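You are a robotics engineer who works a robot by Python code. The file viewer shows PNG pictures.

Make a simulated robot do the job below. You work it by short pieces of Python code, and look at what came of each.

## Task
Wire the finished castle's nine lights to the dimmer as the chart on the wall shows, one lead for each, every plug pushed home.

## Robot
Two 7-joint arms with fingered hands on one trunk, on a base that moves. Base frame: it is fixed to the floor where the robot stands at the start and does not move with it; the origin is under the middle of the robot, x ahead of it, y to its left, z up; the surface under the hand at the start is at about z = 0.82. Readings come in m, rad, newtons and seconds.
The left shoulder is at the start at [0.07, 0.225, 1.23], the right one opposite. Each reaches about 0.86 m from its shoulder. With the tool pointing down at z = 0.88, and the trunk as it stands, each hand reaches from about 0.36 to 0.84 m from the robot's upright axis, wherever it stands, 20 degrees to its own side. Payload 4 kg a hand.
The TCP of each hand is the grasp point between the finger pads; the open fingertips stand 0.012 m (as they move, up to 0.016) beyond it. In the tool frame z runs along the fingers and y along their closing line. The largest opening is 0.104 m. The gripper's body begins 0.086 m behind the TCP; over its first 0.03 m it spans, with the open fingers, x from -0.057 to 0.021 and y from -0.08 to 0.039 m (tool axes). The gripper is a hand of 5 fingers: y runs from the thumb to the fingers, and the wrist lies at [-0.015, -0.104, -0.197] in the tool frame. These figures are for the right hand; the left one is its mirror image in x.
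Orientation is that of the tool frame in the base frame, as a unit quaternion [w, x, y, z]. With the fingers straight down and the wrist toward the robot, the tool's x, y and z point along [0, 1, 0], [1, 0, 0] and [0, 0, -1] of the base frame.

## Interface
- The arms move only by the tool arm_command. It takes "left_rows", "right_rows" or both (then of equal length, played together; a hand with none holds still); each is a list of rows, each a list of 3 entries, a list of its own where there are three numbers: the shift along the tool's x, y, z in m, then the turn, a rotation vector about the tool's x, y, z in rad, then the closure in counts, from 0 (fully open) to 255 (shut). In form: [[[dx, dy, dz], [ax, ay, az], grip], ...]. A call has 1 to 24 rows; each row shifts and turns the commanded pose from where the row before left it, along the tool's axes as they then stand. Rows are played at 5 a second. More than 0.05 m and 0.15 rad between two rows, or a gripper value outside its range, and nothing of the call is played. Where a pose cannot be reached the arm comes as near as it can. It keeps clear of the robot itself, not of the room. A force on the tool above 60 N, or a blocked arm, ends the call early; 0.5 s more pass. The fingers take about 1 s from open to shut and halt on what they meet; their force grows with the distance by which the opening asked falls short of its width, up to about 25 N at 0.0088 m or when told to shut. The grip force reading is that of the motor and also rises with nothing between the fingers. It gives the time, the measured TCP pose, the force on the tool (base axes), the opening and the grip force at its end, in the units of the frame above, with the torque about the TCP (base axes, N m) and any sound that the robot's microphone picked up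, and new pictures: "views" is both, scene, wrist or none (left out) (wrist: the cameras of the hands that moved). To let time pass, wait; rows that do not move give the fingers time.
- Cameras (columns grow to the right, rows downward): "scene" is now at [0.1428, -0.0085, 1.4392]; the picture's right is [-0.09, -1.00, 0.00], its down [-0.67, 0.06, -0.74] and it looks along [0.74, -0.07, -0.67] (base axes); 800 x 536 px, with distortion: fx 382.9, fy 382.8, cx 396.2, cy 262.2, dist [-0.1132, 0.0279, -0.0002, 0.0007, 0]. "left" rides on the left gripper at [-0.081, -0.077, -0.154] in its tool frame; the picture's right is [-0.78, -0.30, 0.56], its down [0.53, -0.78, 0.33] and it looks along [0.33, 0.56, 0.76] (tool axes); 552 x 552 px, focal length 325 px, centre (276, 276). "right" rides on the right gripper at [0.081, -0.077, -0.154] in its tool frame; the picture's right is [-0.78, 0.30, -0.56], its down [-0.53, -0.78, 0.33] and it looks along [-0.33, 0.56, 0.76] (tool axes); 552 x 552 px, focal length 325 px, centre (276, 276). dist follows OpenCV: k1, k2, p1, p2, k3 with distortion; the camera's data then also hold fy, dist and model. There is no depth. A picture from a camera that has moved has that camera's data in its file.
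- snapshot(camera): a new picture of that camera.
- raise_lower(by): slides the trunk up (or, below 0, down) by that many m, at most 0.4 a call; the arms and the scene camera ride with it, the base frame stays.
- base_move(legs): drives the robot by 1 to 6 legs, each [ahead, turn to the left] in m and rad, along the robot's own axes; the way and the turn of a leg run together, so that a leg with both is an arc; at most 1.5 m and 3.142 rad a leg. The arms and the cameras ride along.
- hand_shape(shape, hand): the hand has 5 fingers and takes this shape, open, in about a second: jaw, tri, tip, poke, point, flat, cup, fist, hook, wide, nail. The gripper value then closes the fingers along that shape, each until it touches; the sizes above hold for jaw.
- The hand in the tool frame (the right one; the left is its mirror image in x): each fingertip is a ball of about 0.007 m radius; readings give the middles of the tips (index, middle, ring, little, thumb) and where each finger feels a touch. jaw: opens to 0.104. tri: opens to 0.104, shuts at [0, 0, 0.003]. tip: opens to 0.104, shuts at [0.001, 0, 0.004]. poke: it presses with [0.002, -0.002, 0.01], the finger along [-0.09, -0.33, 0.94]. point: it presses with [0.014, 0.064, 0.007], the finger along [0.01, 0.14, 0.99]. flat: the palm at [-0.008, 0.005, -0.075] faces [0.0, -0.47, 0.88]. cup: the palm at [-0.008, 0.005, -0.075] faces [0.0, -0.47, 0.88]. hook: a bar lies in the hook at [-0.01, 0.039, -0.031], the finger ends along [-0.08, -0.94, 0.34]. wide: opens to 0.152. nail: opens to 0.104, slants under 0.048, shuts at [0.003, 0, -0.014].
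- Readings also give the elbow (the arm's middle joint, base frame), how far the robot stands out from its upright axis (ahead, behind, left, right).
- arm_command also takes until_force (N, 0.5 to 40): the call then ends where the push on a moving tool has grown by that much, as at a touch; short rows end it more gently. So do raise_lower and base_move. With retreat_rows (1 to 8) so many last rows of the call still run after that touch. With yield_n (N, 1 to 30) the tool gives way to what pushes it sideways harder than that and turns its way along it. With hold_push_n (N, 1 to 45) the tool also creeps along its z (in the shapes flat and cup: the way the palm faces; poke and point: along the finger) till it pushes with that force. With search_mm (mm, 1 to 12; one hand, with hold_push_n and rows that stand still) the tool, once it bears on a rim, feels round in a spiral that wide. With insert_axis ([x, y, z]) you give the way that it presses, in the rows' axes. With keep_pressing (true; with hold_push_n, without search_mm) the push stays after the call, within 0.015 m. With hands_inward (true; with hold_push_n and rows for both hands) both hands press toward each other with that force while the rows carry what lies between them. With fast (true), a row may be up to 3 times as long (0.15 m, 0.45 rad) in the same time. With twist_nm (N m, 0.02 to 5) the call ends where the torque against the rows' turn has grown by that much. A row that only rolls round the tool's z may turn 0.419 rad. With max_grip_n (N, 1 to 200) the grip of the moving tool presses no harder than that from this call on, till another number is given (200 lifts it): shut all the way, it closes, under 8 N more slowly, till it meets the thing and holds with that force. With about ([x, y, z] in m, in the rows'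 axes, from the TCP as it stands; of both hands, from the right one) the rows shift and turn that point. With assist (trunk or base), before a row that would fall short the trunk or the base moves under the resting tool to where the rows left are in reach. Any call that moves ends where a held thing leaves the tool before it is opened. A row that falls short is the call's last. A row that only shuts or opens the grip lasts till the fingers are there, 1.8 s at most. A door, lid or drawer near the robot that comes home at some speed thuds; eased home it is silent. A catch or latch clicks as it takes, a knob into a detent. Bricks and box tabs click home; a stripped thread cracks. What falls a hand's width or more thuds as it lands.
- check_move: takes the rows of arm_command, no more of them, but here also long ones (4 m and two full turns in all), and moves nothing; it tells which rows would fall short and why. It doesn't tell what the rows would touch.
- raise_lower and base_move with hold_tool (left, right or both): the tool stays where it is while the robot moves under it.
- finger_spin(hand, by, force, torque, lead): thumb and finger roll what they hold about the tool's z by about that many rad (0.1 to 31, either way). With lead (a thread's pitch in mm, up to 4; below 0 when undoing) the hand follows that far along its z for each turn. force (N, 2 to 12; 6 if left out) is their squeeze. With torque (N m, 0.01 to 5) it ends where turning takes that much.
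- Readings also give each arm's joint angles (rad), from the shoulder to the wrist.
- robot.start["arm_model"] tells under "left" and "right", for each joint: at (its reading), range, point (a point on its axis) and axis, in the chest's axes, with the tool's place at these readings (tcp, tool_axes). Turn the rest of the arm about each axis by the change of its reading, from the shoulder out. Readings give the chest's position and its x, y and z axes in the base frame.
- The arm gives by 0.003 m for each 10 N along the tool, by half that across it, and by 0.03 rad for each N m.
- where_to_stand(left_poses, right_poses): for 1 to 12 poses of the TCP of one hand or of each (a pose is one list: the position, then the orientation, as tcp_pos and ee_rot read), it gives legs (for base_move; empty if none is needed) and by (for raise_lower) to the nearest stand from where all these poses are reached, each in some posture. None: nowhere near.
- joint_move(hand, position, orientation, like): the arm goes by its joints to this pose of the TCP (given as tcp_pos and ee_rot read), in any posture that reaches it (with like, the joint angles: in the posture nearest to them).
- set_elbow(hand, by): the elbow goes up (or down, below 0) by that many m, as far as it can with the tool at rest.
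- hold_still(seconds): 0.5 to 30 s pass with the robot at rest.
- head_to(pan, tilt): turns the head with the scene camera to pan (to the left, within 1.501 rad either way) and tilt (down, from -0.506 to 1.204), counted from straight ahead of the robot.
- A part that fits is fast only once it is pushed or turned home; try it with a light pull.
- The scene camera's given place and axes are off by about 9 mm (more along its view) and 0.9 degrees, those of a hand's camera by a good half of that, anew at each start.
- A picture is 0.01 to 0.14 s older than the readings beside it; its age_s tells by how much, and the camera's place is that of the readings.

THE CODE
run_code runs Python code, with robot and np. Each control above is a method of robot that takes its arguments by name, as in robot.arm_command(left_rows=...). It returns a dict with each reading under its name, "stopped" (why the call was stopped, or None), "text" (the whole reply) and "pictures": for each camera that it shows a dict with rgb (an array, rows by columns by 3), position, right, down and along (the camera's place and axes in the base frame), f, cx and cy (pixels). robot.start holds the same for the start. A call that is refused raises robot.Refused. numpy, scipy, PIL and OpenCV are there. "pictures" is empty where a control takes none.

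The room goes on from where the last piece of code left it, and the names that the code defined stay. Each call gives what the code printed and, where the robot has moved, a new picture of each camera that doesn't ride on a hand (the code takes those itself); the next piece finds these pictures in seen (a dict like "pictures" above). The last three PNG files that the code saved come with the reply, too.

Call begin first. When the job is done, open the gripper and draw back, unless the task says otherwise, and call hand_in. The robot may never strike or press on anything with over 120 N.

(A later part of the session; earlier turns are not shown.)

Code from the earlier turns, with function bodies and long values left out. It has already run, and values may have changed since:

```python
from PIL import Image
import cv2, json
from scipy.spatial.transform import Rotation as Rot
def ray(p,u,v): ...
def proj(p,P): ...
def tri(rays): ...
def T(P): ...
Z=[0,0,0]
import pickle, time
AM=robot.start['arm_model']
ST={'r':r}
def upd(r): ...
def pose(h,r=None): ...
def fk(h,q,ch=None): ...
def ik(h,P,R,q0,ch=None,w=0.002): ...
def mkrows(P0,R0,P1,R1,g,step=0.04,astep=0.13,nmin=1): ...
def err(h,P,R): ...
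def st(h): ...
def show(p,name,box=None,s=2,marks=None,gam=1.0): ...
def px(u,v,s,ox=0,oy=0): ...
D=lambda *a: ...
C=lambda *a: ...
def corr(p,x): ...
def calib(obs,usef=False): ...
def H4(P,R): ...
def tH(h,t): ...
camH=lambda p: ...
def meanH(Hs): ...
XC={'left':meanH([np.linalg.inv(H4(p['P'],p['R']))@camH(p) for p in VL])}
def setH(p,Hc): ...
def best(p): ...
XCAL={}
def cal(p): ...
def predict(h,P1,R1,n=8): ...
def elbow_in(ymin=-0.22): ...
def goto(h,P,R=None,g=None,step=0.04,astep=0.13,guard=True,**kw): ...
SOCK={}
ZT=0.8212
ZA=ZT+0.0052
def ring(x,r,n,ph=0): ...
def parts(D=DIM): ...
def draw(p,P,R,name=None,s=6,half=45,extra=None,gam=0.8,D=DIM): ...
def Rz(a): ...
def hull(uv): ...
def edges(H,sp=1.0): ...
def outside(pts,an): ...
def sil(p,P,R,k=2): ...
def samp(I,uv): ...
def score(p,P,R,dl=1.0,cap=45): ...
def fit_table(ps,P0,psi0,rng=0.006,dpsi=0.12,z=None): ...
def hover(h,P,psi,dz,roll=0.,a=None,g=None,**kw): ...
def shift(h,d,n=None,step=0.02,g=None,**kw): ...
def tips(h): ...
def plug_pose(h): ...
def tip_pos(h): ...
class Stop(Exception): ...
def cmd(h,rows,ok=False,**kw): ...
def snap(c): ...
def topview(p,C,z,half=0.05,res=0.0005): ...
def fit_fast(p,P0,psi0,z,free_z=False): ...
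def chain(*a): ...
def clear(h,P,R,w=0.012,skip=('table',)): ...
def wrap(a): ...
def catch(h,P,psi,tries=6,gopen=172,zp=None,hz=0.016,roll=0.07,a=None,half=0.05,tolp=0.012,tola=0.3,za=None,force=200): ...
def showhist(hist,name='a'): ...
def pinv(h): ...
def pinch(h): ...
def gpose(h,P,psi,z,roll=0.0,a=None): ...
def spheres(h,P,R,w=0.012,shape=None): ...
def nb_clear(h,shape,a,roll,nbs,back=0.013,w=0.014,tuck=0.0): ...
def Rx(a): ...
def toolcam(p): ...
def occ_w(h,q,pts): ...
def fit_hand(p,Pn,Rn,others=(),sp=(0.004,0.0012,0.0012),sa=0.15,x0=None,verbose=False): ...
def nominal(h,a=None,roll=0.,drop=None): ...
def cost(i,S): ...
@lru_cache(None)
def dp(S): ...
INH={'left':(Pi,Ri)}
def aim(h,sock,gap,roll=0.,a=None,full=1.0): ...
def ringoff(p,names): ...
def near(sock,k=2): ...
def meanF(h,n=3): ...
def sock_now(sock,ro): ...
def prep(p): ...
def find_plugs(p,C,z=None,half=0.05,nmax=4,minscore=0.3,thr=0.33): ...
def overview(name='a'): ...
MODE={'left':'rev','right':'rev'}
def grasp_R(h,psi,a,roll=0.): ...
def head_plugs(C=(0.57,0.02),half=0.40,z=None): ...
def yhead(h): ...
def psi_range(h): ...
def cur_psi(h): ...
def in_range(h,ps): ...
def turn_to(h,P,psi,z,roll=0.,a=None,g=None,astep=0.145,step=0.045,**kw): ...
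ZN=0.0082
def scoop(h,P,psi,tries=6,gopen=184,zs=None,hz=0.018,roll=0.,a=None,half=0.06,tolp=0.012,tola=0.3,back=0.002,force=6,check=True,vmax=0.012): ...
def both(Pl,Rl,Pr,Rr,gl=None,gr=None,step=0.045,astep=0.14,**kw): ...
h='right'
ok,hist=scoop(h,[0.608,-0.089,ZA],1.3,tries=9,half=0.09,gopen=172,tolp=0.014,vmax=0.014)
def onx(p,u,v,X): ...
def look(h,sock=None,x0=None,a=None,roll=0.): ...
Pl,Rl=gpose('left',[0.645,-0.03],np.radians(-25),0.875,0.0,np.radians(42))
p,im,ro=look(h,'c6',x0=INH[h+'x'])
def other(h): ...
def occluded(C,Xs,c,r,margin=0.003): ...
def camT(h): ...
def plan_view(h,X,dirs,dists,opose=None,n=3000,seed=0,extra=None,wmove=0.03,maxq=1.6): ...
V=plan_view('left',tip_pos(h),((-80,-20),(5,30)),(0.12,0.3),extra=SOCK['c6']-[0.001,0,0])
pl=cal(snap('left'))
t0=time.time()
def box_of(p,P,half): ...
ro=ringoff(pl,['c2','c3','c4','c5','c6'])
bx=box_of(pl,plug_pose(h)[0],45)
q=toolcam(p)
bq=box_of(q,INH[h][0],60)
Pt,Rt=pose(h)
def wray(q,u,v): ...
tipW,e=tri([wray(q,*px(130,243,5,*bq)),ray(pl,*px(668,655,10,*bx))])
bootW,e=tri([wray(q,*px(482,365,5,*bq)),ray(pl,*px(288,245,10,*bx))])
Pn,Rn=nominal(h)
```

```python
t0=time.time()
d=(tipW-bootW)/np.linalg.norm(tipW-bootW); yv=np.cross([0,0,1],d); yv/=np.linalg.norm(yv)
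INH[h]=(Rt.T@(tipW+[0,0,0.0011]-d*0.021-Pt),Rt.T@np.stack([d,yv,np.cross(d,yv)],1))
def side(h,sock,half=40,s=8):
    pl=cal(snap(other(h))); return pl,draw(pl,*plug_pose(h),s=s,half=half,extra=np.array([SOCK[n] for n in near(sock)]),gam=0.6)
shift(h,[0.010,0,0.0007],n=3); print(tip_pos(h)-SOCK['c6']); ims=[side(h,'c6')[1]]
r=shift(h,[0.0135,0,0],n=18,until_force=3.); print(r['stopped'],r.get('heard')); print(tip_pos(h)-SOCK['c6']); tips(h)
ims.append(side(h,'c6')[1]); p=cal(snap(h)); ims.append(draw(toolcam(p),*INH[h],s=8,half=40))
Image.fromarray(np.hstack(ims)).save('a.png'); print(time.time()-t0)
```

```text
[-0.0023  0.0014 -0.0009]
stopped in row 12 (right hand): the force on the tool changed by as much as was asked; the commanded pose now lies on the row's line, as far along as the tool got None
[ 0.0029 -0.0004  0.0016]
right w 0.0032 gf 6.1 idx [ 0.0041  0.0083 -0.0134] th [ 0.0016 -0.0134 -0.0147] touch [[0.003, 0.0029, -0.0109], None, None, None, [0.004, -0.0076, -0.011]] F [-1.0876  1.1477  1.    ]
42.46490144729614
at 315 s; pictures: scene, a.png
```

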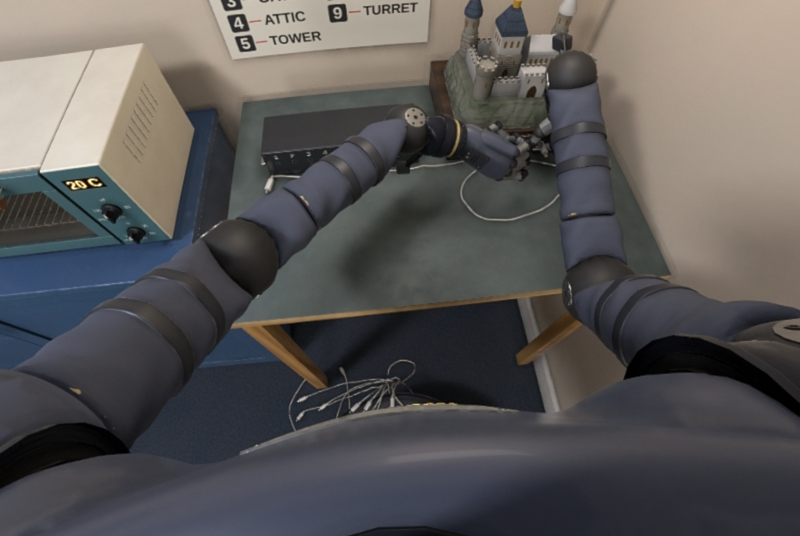

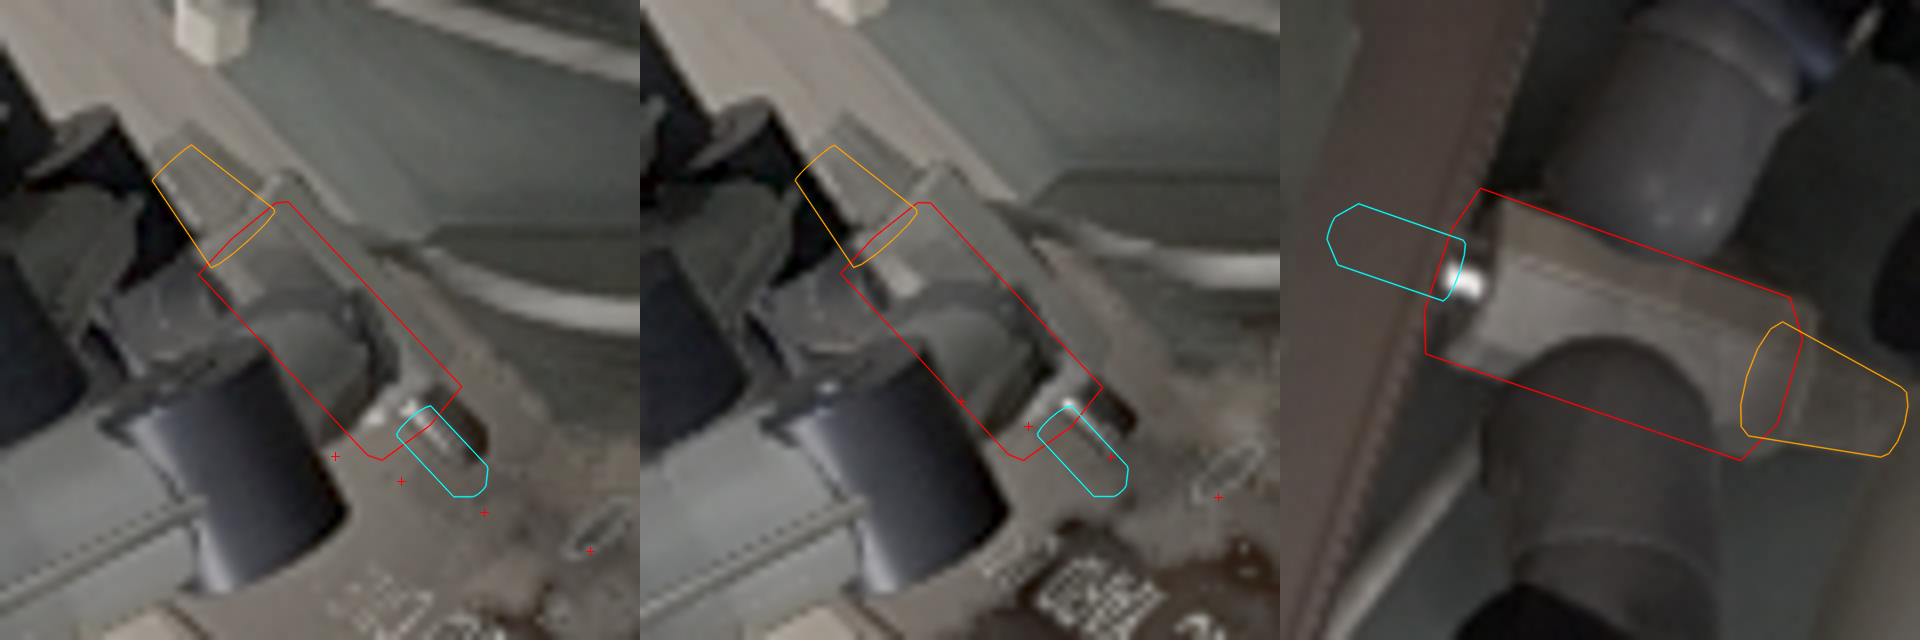

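```python
t0=time.time()
r=shift(h,[0.009,0,0],n=12,until_force=9.,max_grip_n=12); print(r['stopped'],r.get('heard')); print(tip_pos(h)-SOCK['c6']); tips(h)
ims=[side(h,'c6')[1]]; p=cal(snap(h)); ims.append(draw(toolcam(p),*INH[h],s=8,half=40))
Image.fromarray(np.hstack(ims)).save('a.png'); print(time.time()-t0); print(r['text'][-300:])
```

```text
None None
[ 0.0084  0.0024 -0.0003]
right w 0.0032 gf 11.9 idx [ 0.0039  0.007  -0.0118] th [ 0.0016 -0.0134 -0.0147] touch [[0.0024, 0.0026, -0.0113], None, None, None, [0.0027, -0.0086, -0.0111]] F [-9.7779  1.73    2.    ]
38.85189890861511
.491]
trunk travel left (down, up): [-0.727, 0.213]
robot x, y, heading: [0.1015, 0.1303, -0.11]
stands out: [0.611, 0.27, 0.308, 0.429]
chest position: [0.1004, 0.1297, 1.2321]
chest axes: [[0.9935, -0.1134, 0.0015], [0.1134, 0.9935, -0.0003], [-0.0014, 0.0005, 1.0]]
head pan, tilt: [-0.152, 1.098]
at 322 s; pictures: scene, a.png
```

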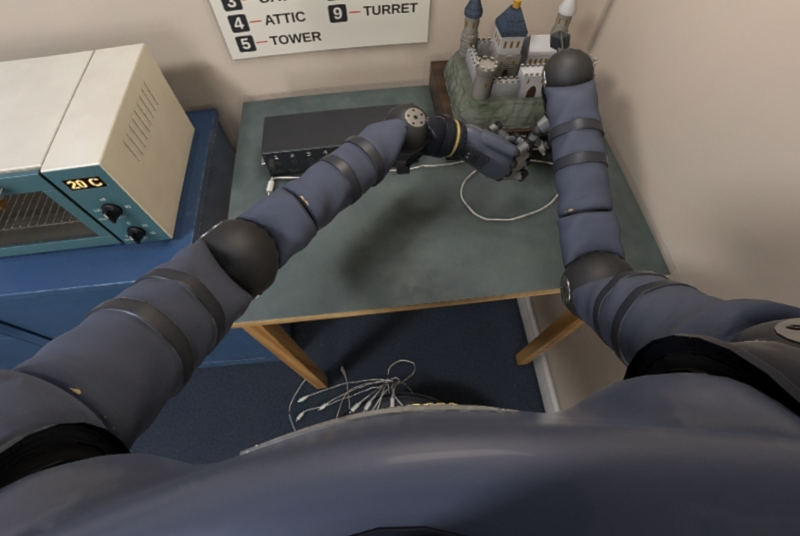

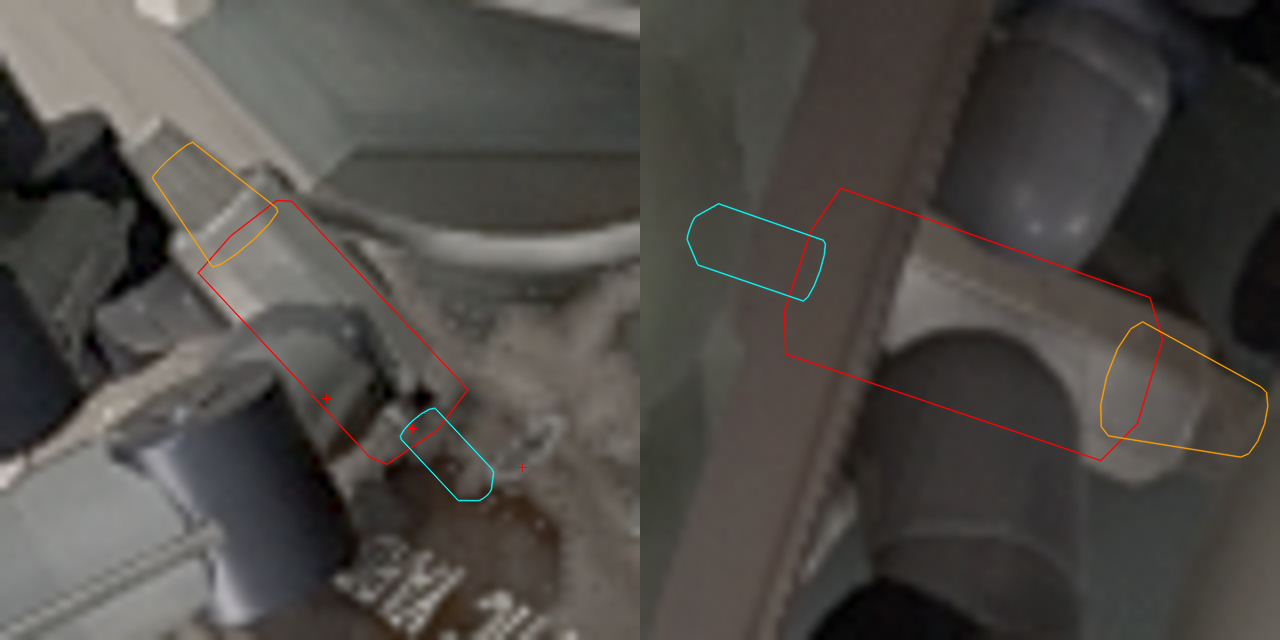

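```python
t0=time.time()
r=shift(h,[0.004,0,0],n=6,until_force=7.,max_grip_n=18); print(r['stopped'],r.get('heard'),[k for k in r if 'hear' in k or 'sound' in k]); print(tip_pos(h)-SOCK['c6']); tips(h)
ims=[side(h,'c6')[1]]
shift(h,[-0.004,0,0],n=1,g=255); tips(h)
cmd(h,[[Z,Z,205]]); tips(h)
shift(h,[-0.012,0,0.03],n=3)
pl=cal(snap('left')); Ph=SOCK['c6']-[0.012,0,0]
ims.append(draw(pl,Ph,np.eye(3),s=8,half=40,gam=0.6)); p=cal(snap(h)); ims.append(draw(p,Ph,np.eye(3),s=8,half=40,gam=0.6))
Image.fromarray(np.hstack(ims)).save('a.png'); show(pl,'b',(300,240,440,360),8,gam=0.7); print(time.time()-t0)
```

```text
None snap ['heard']
[0.0129 0.0009 0.0004]
right w 0.0025 gf 17.9 idx [ 0.0039  0.007  -0.0118] th [ 0.0009 -0.0119 -0.0151] touch [[0.0025, 0.0037, -0.0113], None, None, None, [0.0019, -0.0081, -0.012]] F [-6.6222  0.2942  0.3   ]
right w 0.0026 gf 17.9 idx [ 0.0039  0.007  -0.0118] th [ 0.0021 -0.0123 -0.0149] touch [[0.002, 0.0027, -0.0107], None, None, None, [0.0027, -0.0083, -0.0107]] F [-1.5965 -0.145   0.2   ]
right w 0.025 gf 0.2 idx [ 0.0019  0.0175 -0.014 ] th [ 0.0028 -0.0212 -0.0147] touch [None, None, None, None, [0.0085, -0.0209, -0.014]] F [-1.1024 -0.0688  0.6   ]
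45.0177948474884
at 330 s; pictures: scene, a.png, b.png
```

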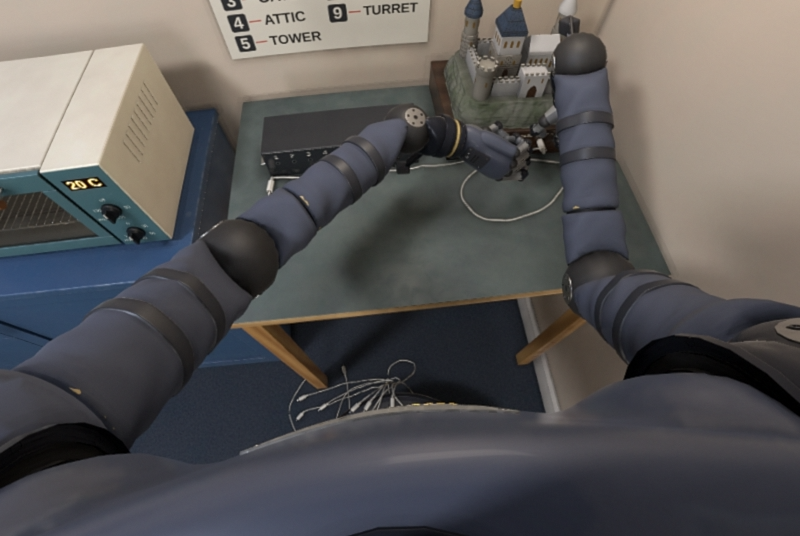

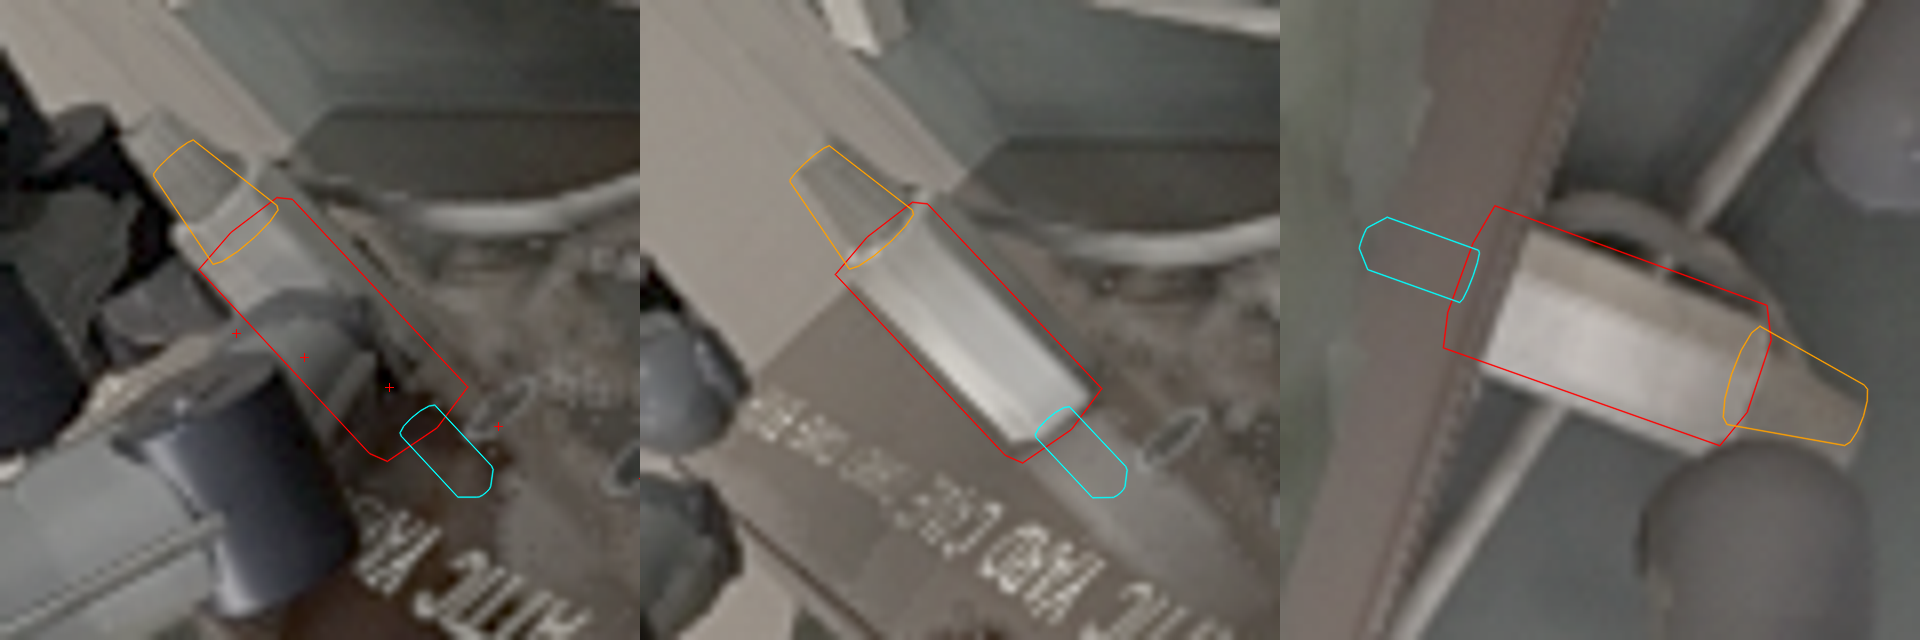

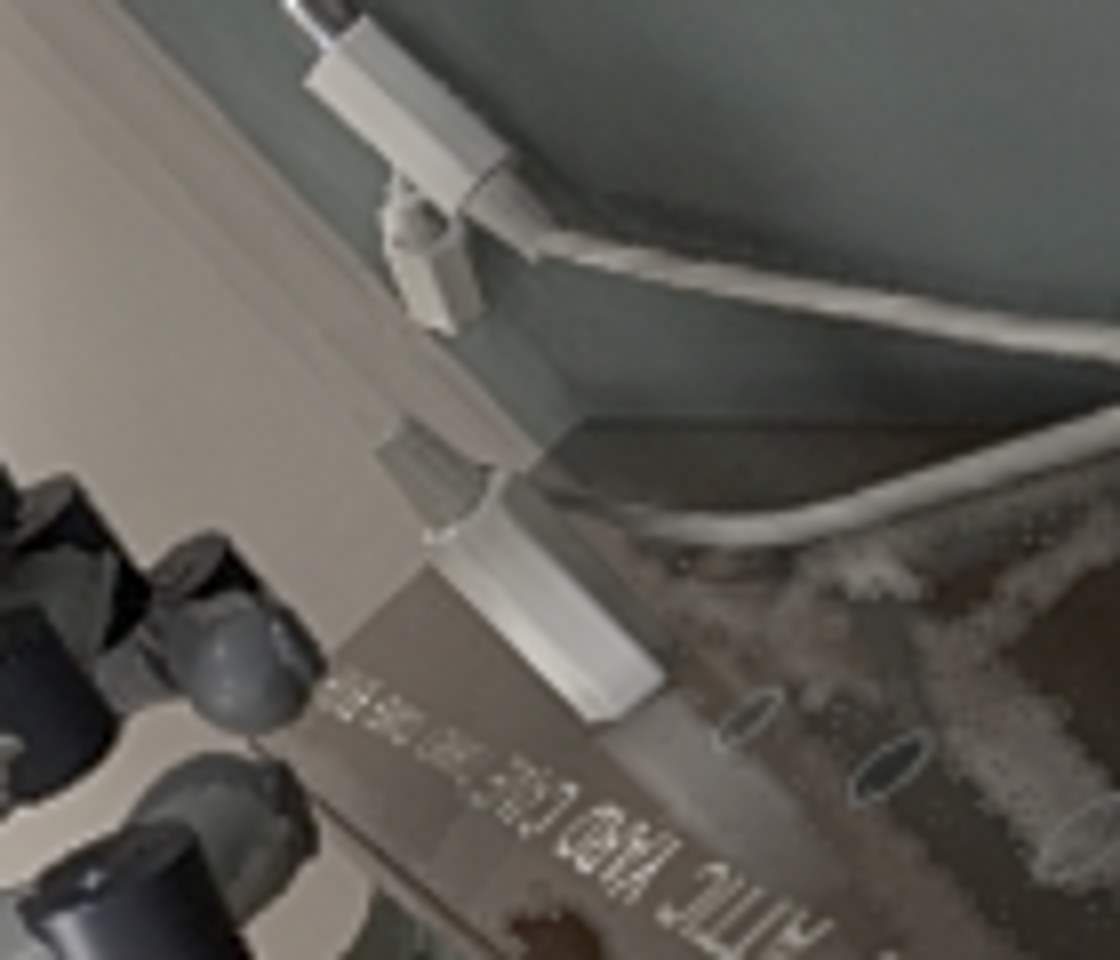

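```python
t0=time.time()
DONE={'c6'}
Pl,Rl=gpose('left',[0.60,0.08],np.radians(-10),0.96,0.0,np.radians(35))
both(Pl,Rl,*gpose('right',[0.62,-0.20],np.radians(30),0.96,0.3),184,184)
Pl,Rl=gpose('left',[0.36,0.42],np.radians(-20),1.0,0.3,np.radians(0))
print([round(x[3],4) for x in predict('left',Pl,Rl,4)])
goto('left',Pl,Rl,step=0.048,astep=0.145,guard=False); st('left'); st('right')
pl=cal(snap('left')); show(pl,'b',gam=0.7)
s=overview(); print(time.time()-t0)
```

```text
[np.float64(0.0), np.float64(0.0), np.float64(0.0), np.float64(0.0)]
left P [0.3688 0.4219 0.9897] F [-0.6992 -0.7149  0.3   ] w 0.0292 gf 0.0 elb [0.2007 0.6961 1.1972] q [1.016, 1.384, -1.065, 2.4, 1.759, -1.424, -0.988] t 338.3
right P [ 0.6213 -0.1953  0.9432] F [0.1215 0.5246 0.6   ] w 0.0292 gf 0.1 elb [ 0.3008 -0.1945  0.9567] q [0.401, 0.375, 0.122, 1.899, 0.171, -1.953, 1.096] t 338.3
45.52775549888611
at 339 s; pictures: scene, b.png, a.png
```

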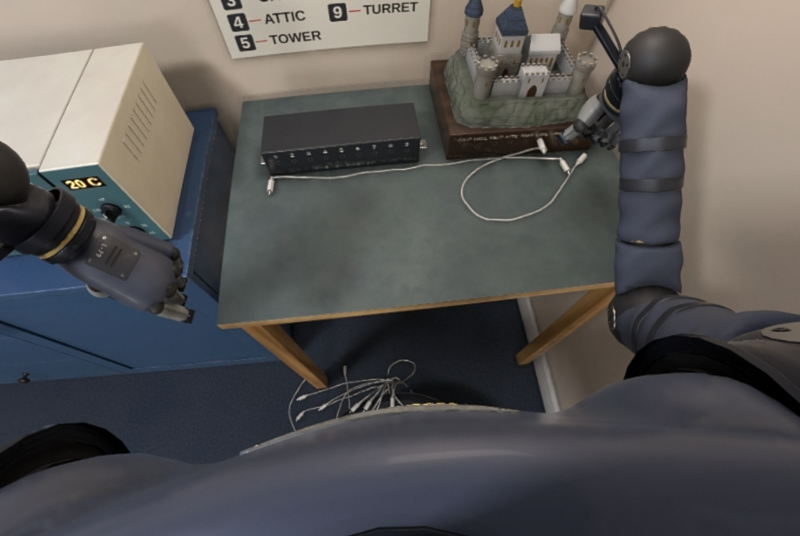

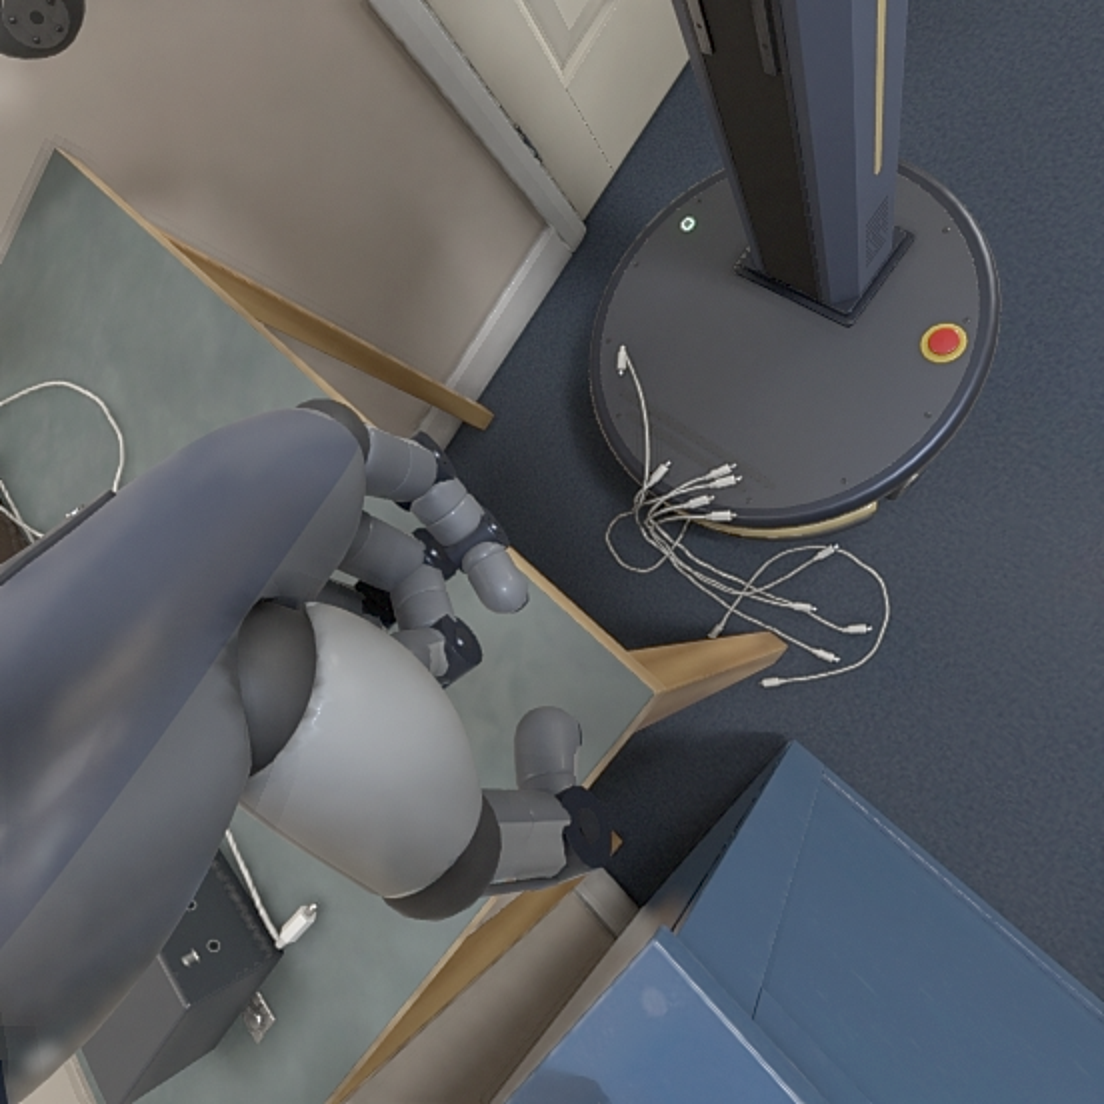

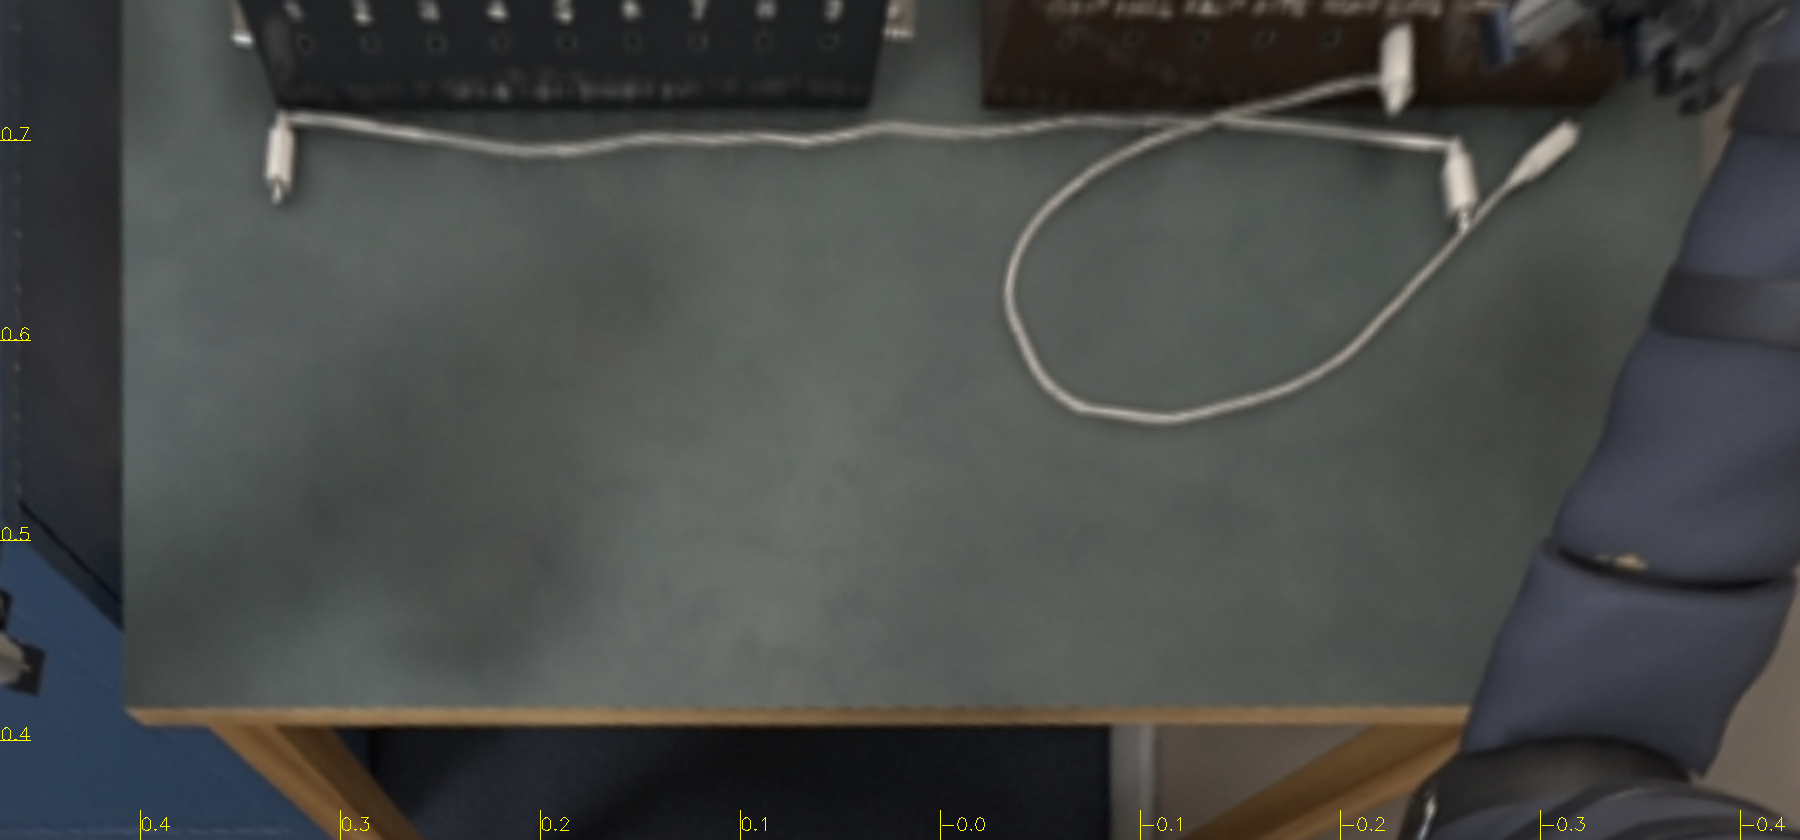

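```python
t0=time.time()
def find_cord(p,C,z,half=0.03,r=0.012):
    im,XX,YY=topview(p,C,z,half,0.0005); f=im.astype(np.float32); I=np.log(cv2.GaussianBlur(f[...,0],(0,0),1.)+10)
    top=cv2.morphologyEx(I,cv2.MORPH_TOPHAT,np.ones((17,17),np.uint8)); m=(top>0.3)&(f[...,0]>=f[...,2])
    m=cv2.morphologyEx(m.astype(np.uint8),cv2.MORPH_OPEN,np.ones((3,3),np.uint8))>0
    if m.sum()<30: return None
    pts=np.stack([XX[m],YY[m]],1); c=pts[np.linalg.norm(pts-np.array(C)[:2],axis=1).argmin()]
    q=pts[np.linalg.norm(pts-c,axis=1)<r]; mu=q.mean(0); w,v=np.linalg.eigh(np.cov(q.T))
    return np.r_[mu,z],np.arctan2(v[1,1],v[0,1]),np.sqrt(w[0]*12)
h='right'
turn_to(h,[0.60,-0.215],np.radians(125),0.87,a=0.,g=195); st(h)
p=cal(snap(h)); c=find_cord(p,[0.60,-0.215],ZT+0.002); print(c,np.degrees(c[1])); show(p,'a',gam=0.8,marks=proj(p,c[0]),s=1.5); print(time.time()-t0)
```

```text
right P [ 0.5997 -0.2159  0.8562] F [0.091  0.7223 0.1   ] w 0.024 gf 0.1 elb [ 0.2189 -0.3172  1.0094] q [0.129, 0.819, -0.024, 1.684, 1.133, -1.189, -0.506] t 346.4
(array([ 0.6015, -0.2134,  0.8232]), np.float64(2.406597106921936), np.float64(0.0036600951173913158)) 137.88785721502103
59.761693716049194
at 347 s; pictures: scene, a.png
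```

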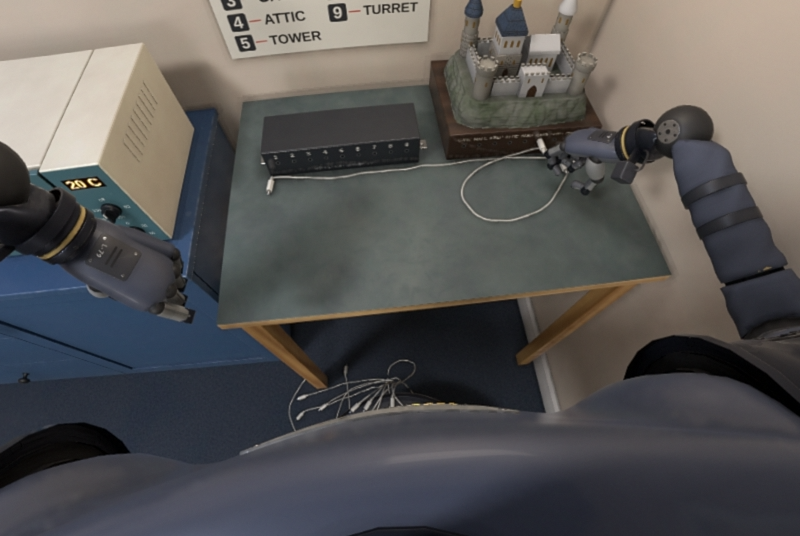

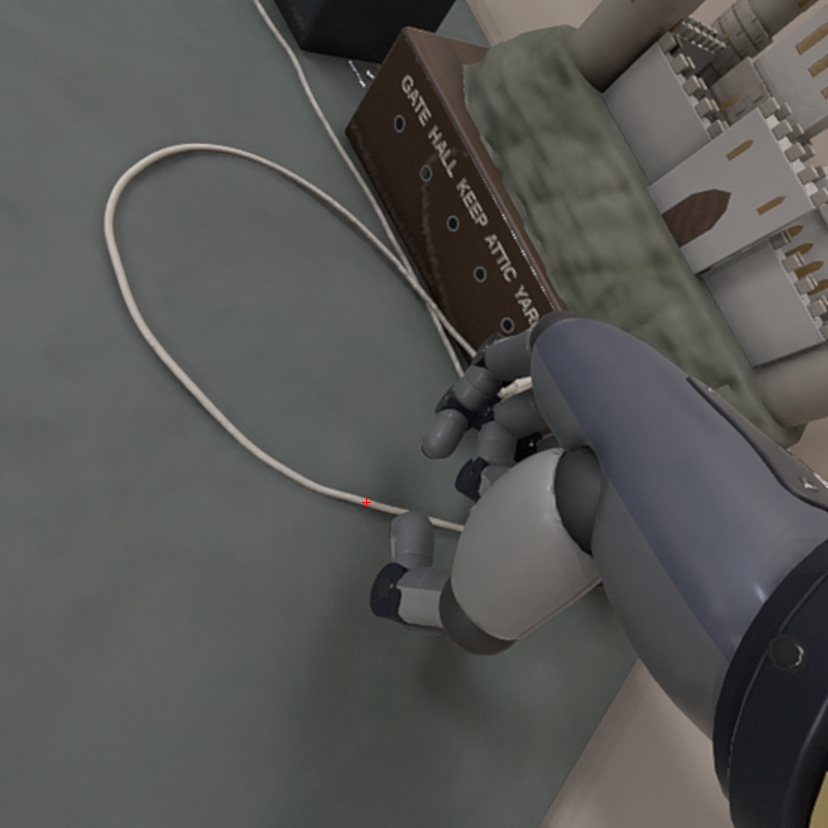

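```python
t0=time.time()
elbow_in()
def cord_grab(h,C,psi,zs=None,gopen=195,force=8,a=0.):
    zs=ZT if zs is None else zs
    Pg,Rg=gpose(h,C,psi,zs+ZN,0.,a); P0,R0=pose(h); Pm=Pg+[0,0,0.01]
    cmd(h,mkrows(P0,R0,Pm,Rg,gopen,0.03,0.145)+mkrows(Pm,Rg,Pg+[0,0,0.002],Rg,gopen,0.01))
    cmd(h,[[Z,Z,gopen]]*2+[[Z,Z,255]]*2,hold_push_n=3,max_grip_n=force); tips(h); print(pinch(h))
cord_grab(h,c[0],c[1])
a=show(snap(h),None,(220,270,340,390),5,gam=0.8)
shift(h,[-0.01,0.01,0.02],n=3); tips(h)
b=show(snap(h),None,(220,270,340,390),5,gam=0.8)
Image.fromarray(np.hstack([a,b])).save('a.png'); print(time.time()-t0)
```

```text
elbow [ 0.2189 -0.3172  1.0094] -> [ 0.2559 -0.1777  0.9336]
right w 0.0 gf 7.7 idx [ 0.004   0.0038 -0.0134] th [ 0.0034 -0.0091 -0.0136] touch [[0.0069, 0.0071, -0.0059], None, None, None, [-0.0009, -0.0047, -0.0067]] F [-0.2355 -0.441   3.4   ]
[ 0.5975 -0.214   0.8281]
right w 0.0 gf 8.2 idx [ 0.004   0.0038 -0.0134] th [ 0.0034 -0.0091 -0.0136] touch None F [-0.327   0.1519  0.2   ]
63.04500961303711
at 356 s; pictures: scene, a.png
```

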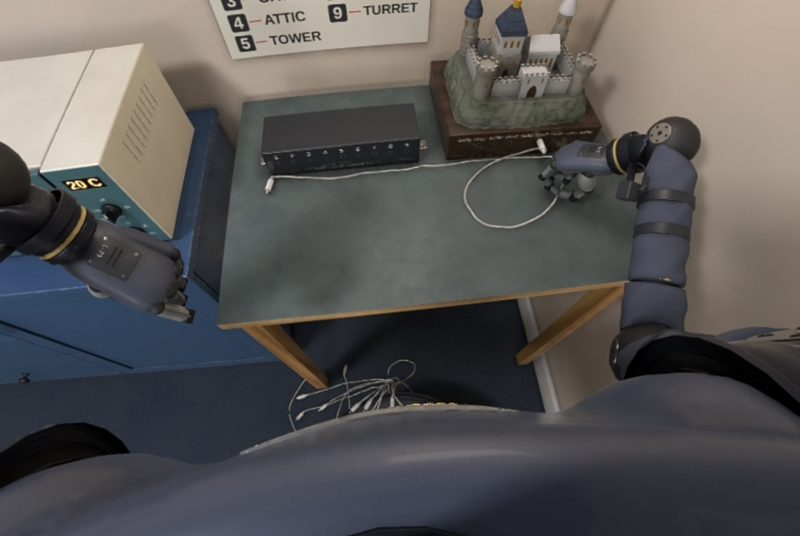

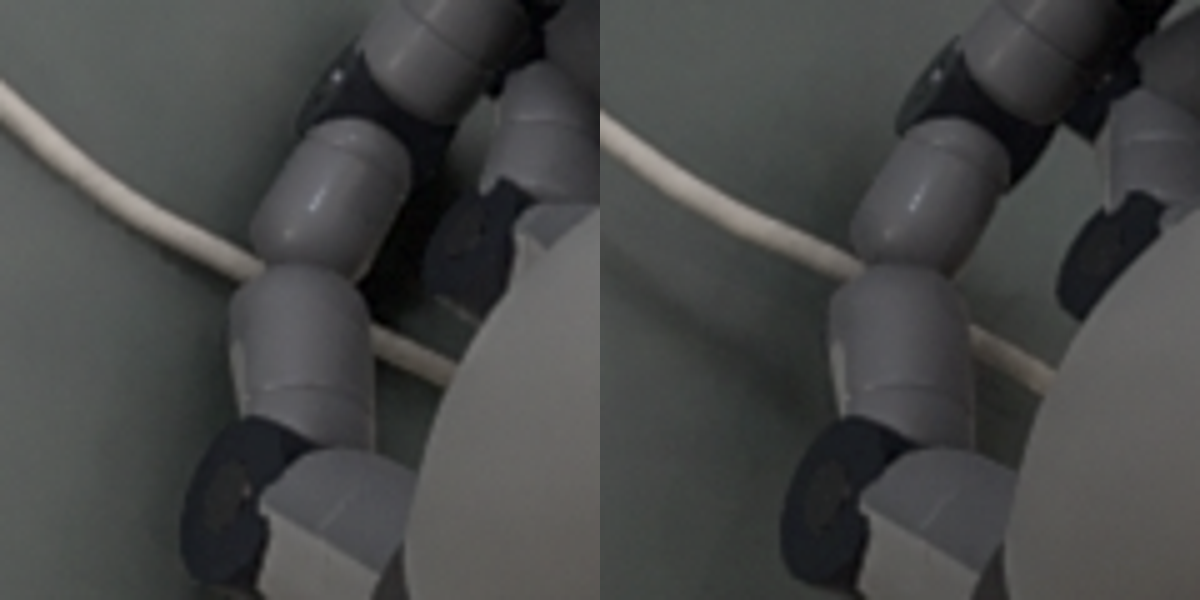

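```python
t0=time.time()
turn_to(h,[0.55,-0.10],np.radians(115),0.845,a=0.,step=0.02); s1=snap('scene')
turn_to(h,[0.56,0.08],np.radians(95),0.845,a=0.,step=0.025); s2=snap('scene'); p=cal(snap(h))
Image.fromarray(np.hstack([show(s,None,(300,120,660,330),2.5) for s in (s1,s2)])).save('a.png'); show(p,'b',s=1.5); print(time.time()-t0)
```

```text
38.950154542922974
at 364 s; pictures: scene, a.png, b.png
```

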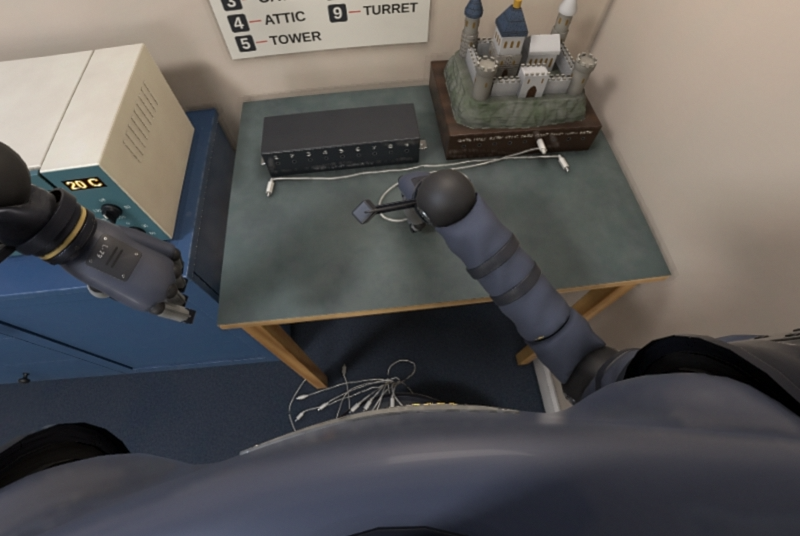

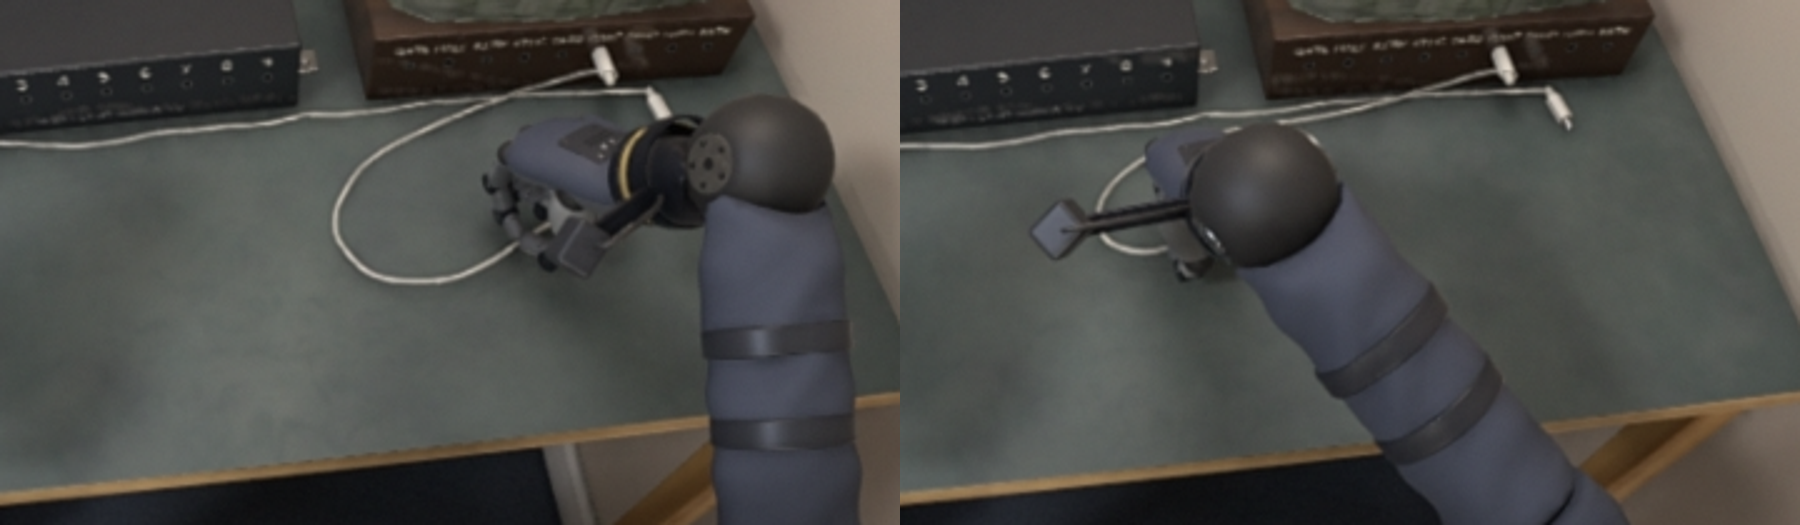

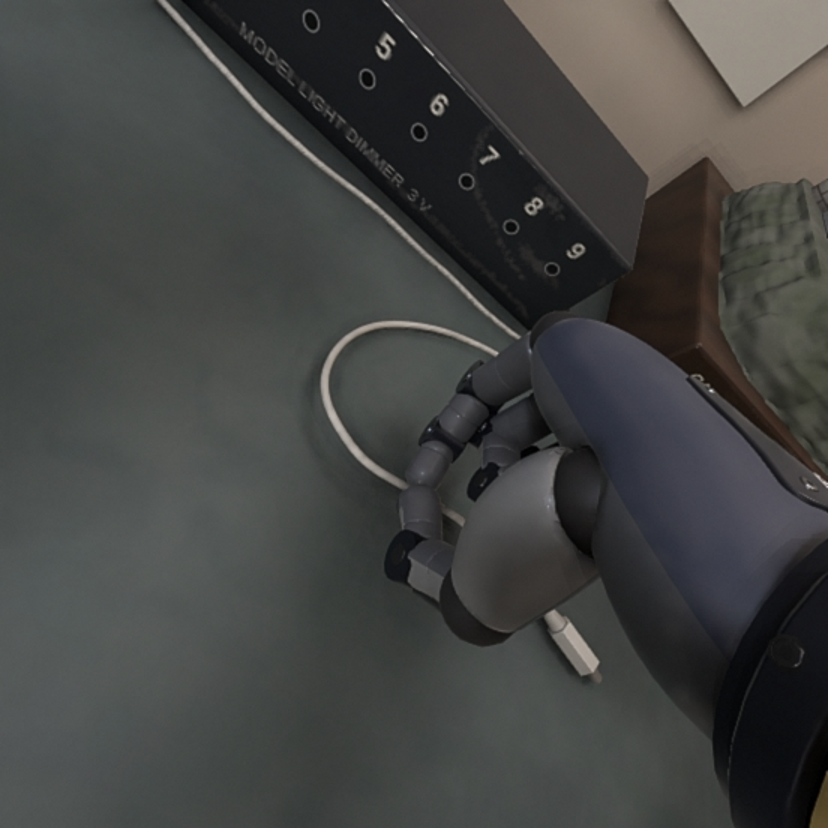

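```python
t0=time.time()
MODE['left']='rev'; print(np.degrees(cur_psi('left')))
both(*gpose('left',[0.55,0.42],np.radians(-110),0.93),*gpose('right',[0.565,0.15],np.radians(88),0.835,0,0.),184,255,step=0.035)
cmd('right',[[Z,Z,190]]); shift('right',[0,0,0.04],n=2)
both(*gpose('left',[0.555,0.20],np.radians(-90),0.88),*gpose('right',[0.56,-0.12],np.radians(100),0.95),184,184)
both(*gpose('left',[0.555,0.05],np.radians(-90),0.87),*gpose('right',[0.55,-0.24],np.radians(95),0.97),184,184)
h='left'; st('left'); st('right')
ok,hist=scoop(h,[0.555,0.03,ZA],-1.57,tries=8,half=0.09,gopen=178,tolp=0.012,vmax=0.012,back=0.004)
showhist(hist); ims=[]
if ok:
    shift(h,[0,0,0.008],n=1); tips(h); p,im,ro=look(h); ims.append(im)
    Image.fromarray(np.hstack(ims)).save('b.png')
print(time.time()-t0)
```

```text
-200.0664458179527
Traceback (most recent call last):
  File "code67", line 7, in <module>
    both(*gpose('left',[0.555,0.05],np.radians(-90),0.87),*gpose('right',[0.55,-0.24],np.radians(95),0.97),184,184)
    ~~~~^^^^^^^^^^^^^^^^^^^^^^^^^^^^^^^^^^^^^^^^^^^^^^^^^^^^^^^^^^^^^^^^^^^^^^^^^^^^^^^^^^^^^^^^^^^^^^^^^^^^^^^^^^^
  File "code53", line 9, in both
    if r['stopped']: raise Stop(r['stopped'])
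                     ^^^^^^^^^^^^^^^^^^^^^^^^
Stop: stopped in row 3 (right hand): the arm was blocked (forearm on something outside); the commanded pose is now the measured one
at 377 s; hardest press of base, trunk or arm so far: 32 N; pictures: scene
```

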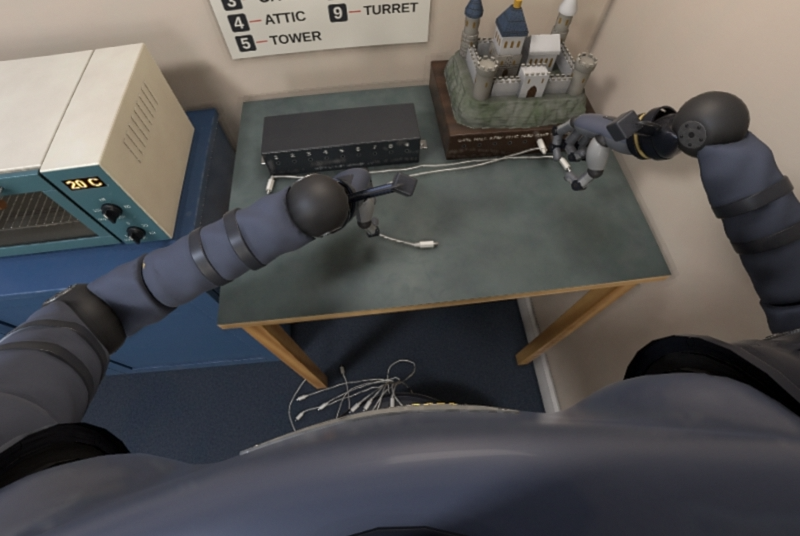

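```python
t0=time.time()
st('right'); e_hit=T(ST['r']['right_elbow'])
upd(robot.set_elbow(hand='right',by=-0.15)); st('right')
def safe_right(P,R):
    o=predict('right',P,R,4)
    return min(x[0][1] for x in o)>-0.29 and min(x[1][1] for x in o)>-0.335 and min(x[2][1] for x in o)>-0.36
both0=both
def both(Pl,Rl,Pr,Rr,gl=None,gr=None,**kw):
    if not safe_right(Pr,Rr):
        elbow_in(0)
        if not safe_right(Pr,Rr):
            goto('right',Pr,Rr,g=gr); return goto('left',Pl,Rl,g=gl,guard=False)
    r=both0(Pl,Rl,Pr,Rr,gl,gr,**kw); elbow_in(-0.26); return r
h='left'
ok,hist=scoop(h,[0.53,0.04,ZA],-1.57,tries=8,half=0.09,gopen=178,tolp=0.012,vmax=0.012,back=0.004)
showhist(hist); ims=[]
if ok:
    shift(h,[0,0,0.008],n=1); tips(h); p,im,ro=look(h); ims.append(im)
    Image.fromarray(np.hstack(ims)).save('b.png')
print(time.time()-t0)
```

```text
right P [ 0.5565 -0.1581  0.943 ] F [-0.0914  0.593   0.4   ] w 0.0284 gf 0.1 elb [ 0.1844 -0.3398  1.0323] q [-0.017, 0.916, 0.094, 2.079, 1.049, -1.234, 0.351] t 376.1
right P [ 0.5584 -0.1592  0.9417] F [-0.502   0.6309  0.3   ] w 0.0284 gf 0.0 elb [ 0.2363 -0.1787  0.9249] q [0.18, 0.284, 0.422, 2.079, 0.702, -1.772, -0.087] t 381.7
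0 [0.499  0.0712 0.8264] -83.0 0.75 d 0.0906 ang 0.11 moved 0 (0.1427, 'dimmer', 19)
none seen
none seen
51.54492902755737
at 385 s; hardest press of base, trunk or arm so far: 32 N; pictures: scene, a.png
```

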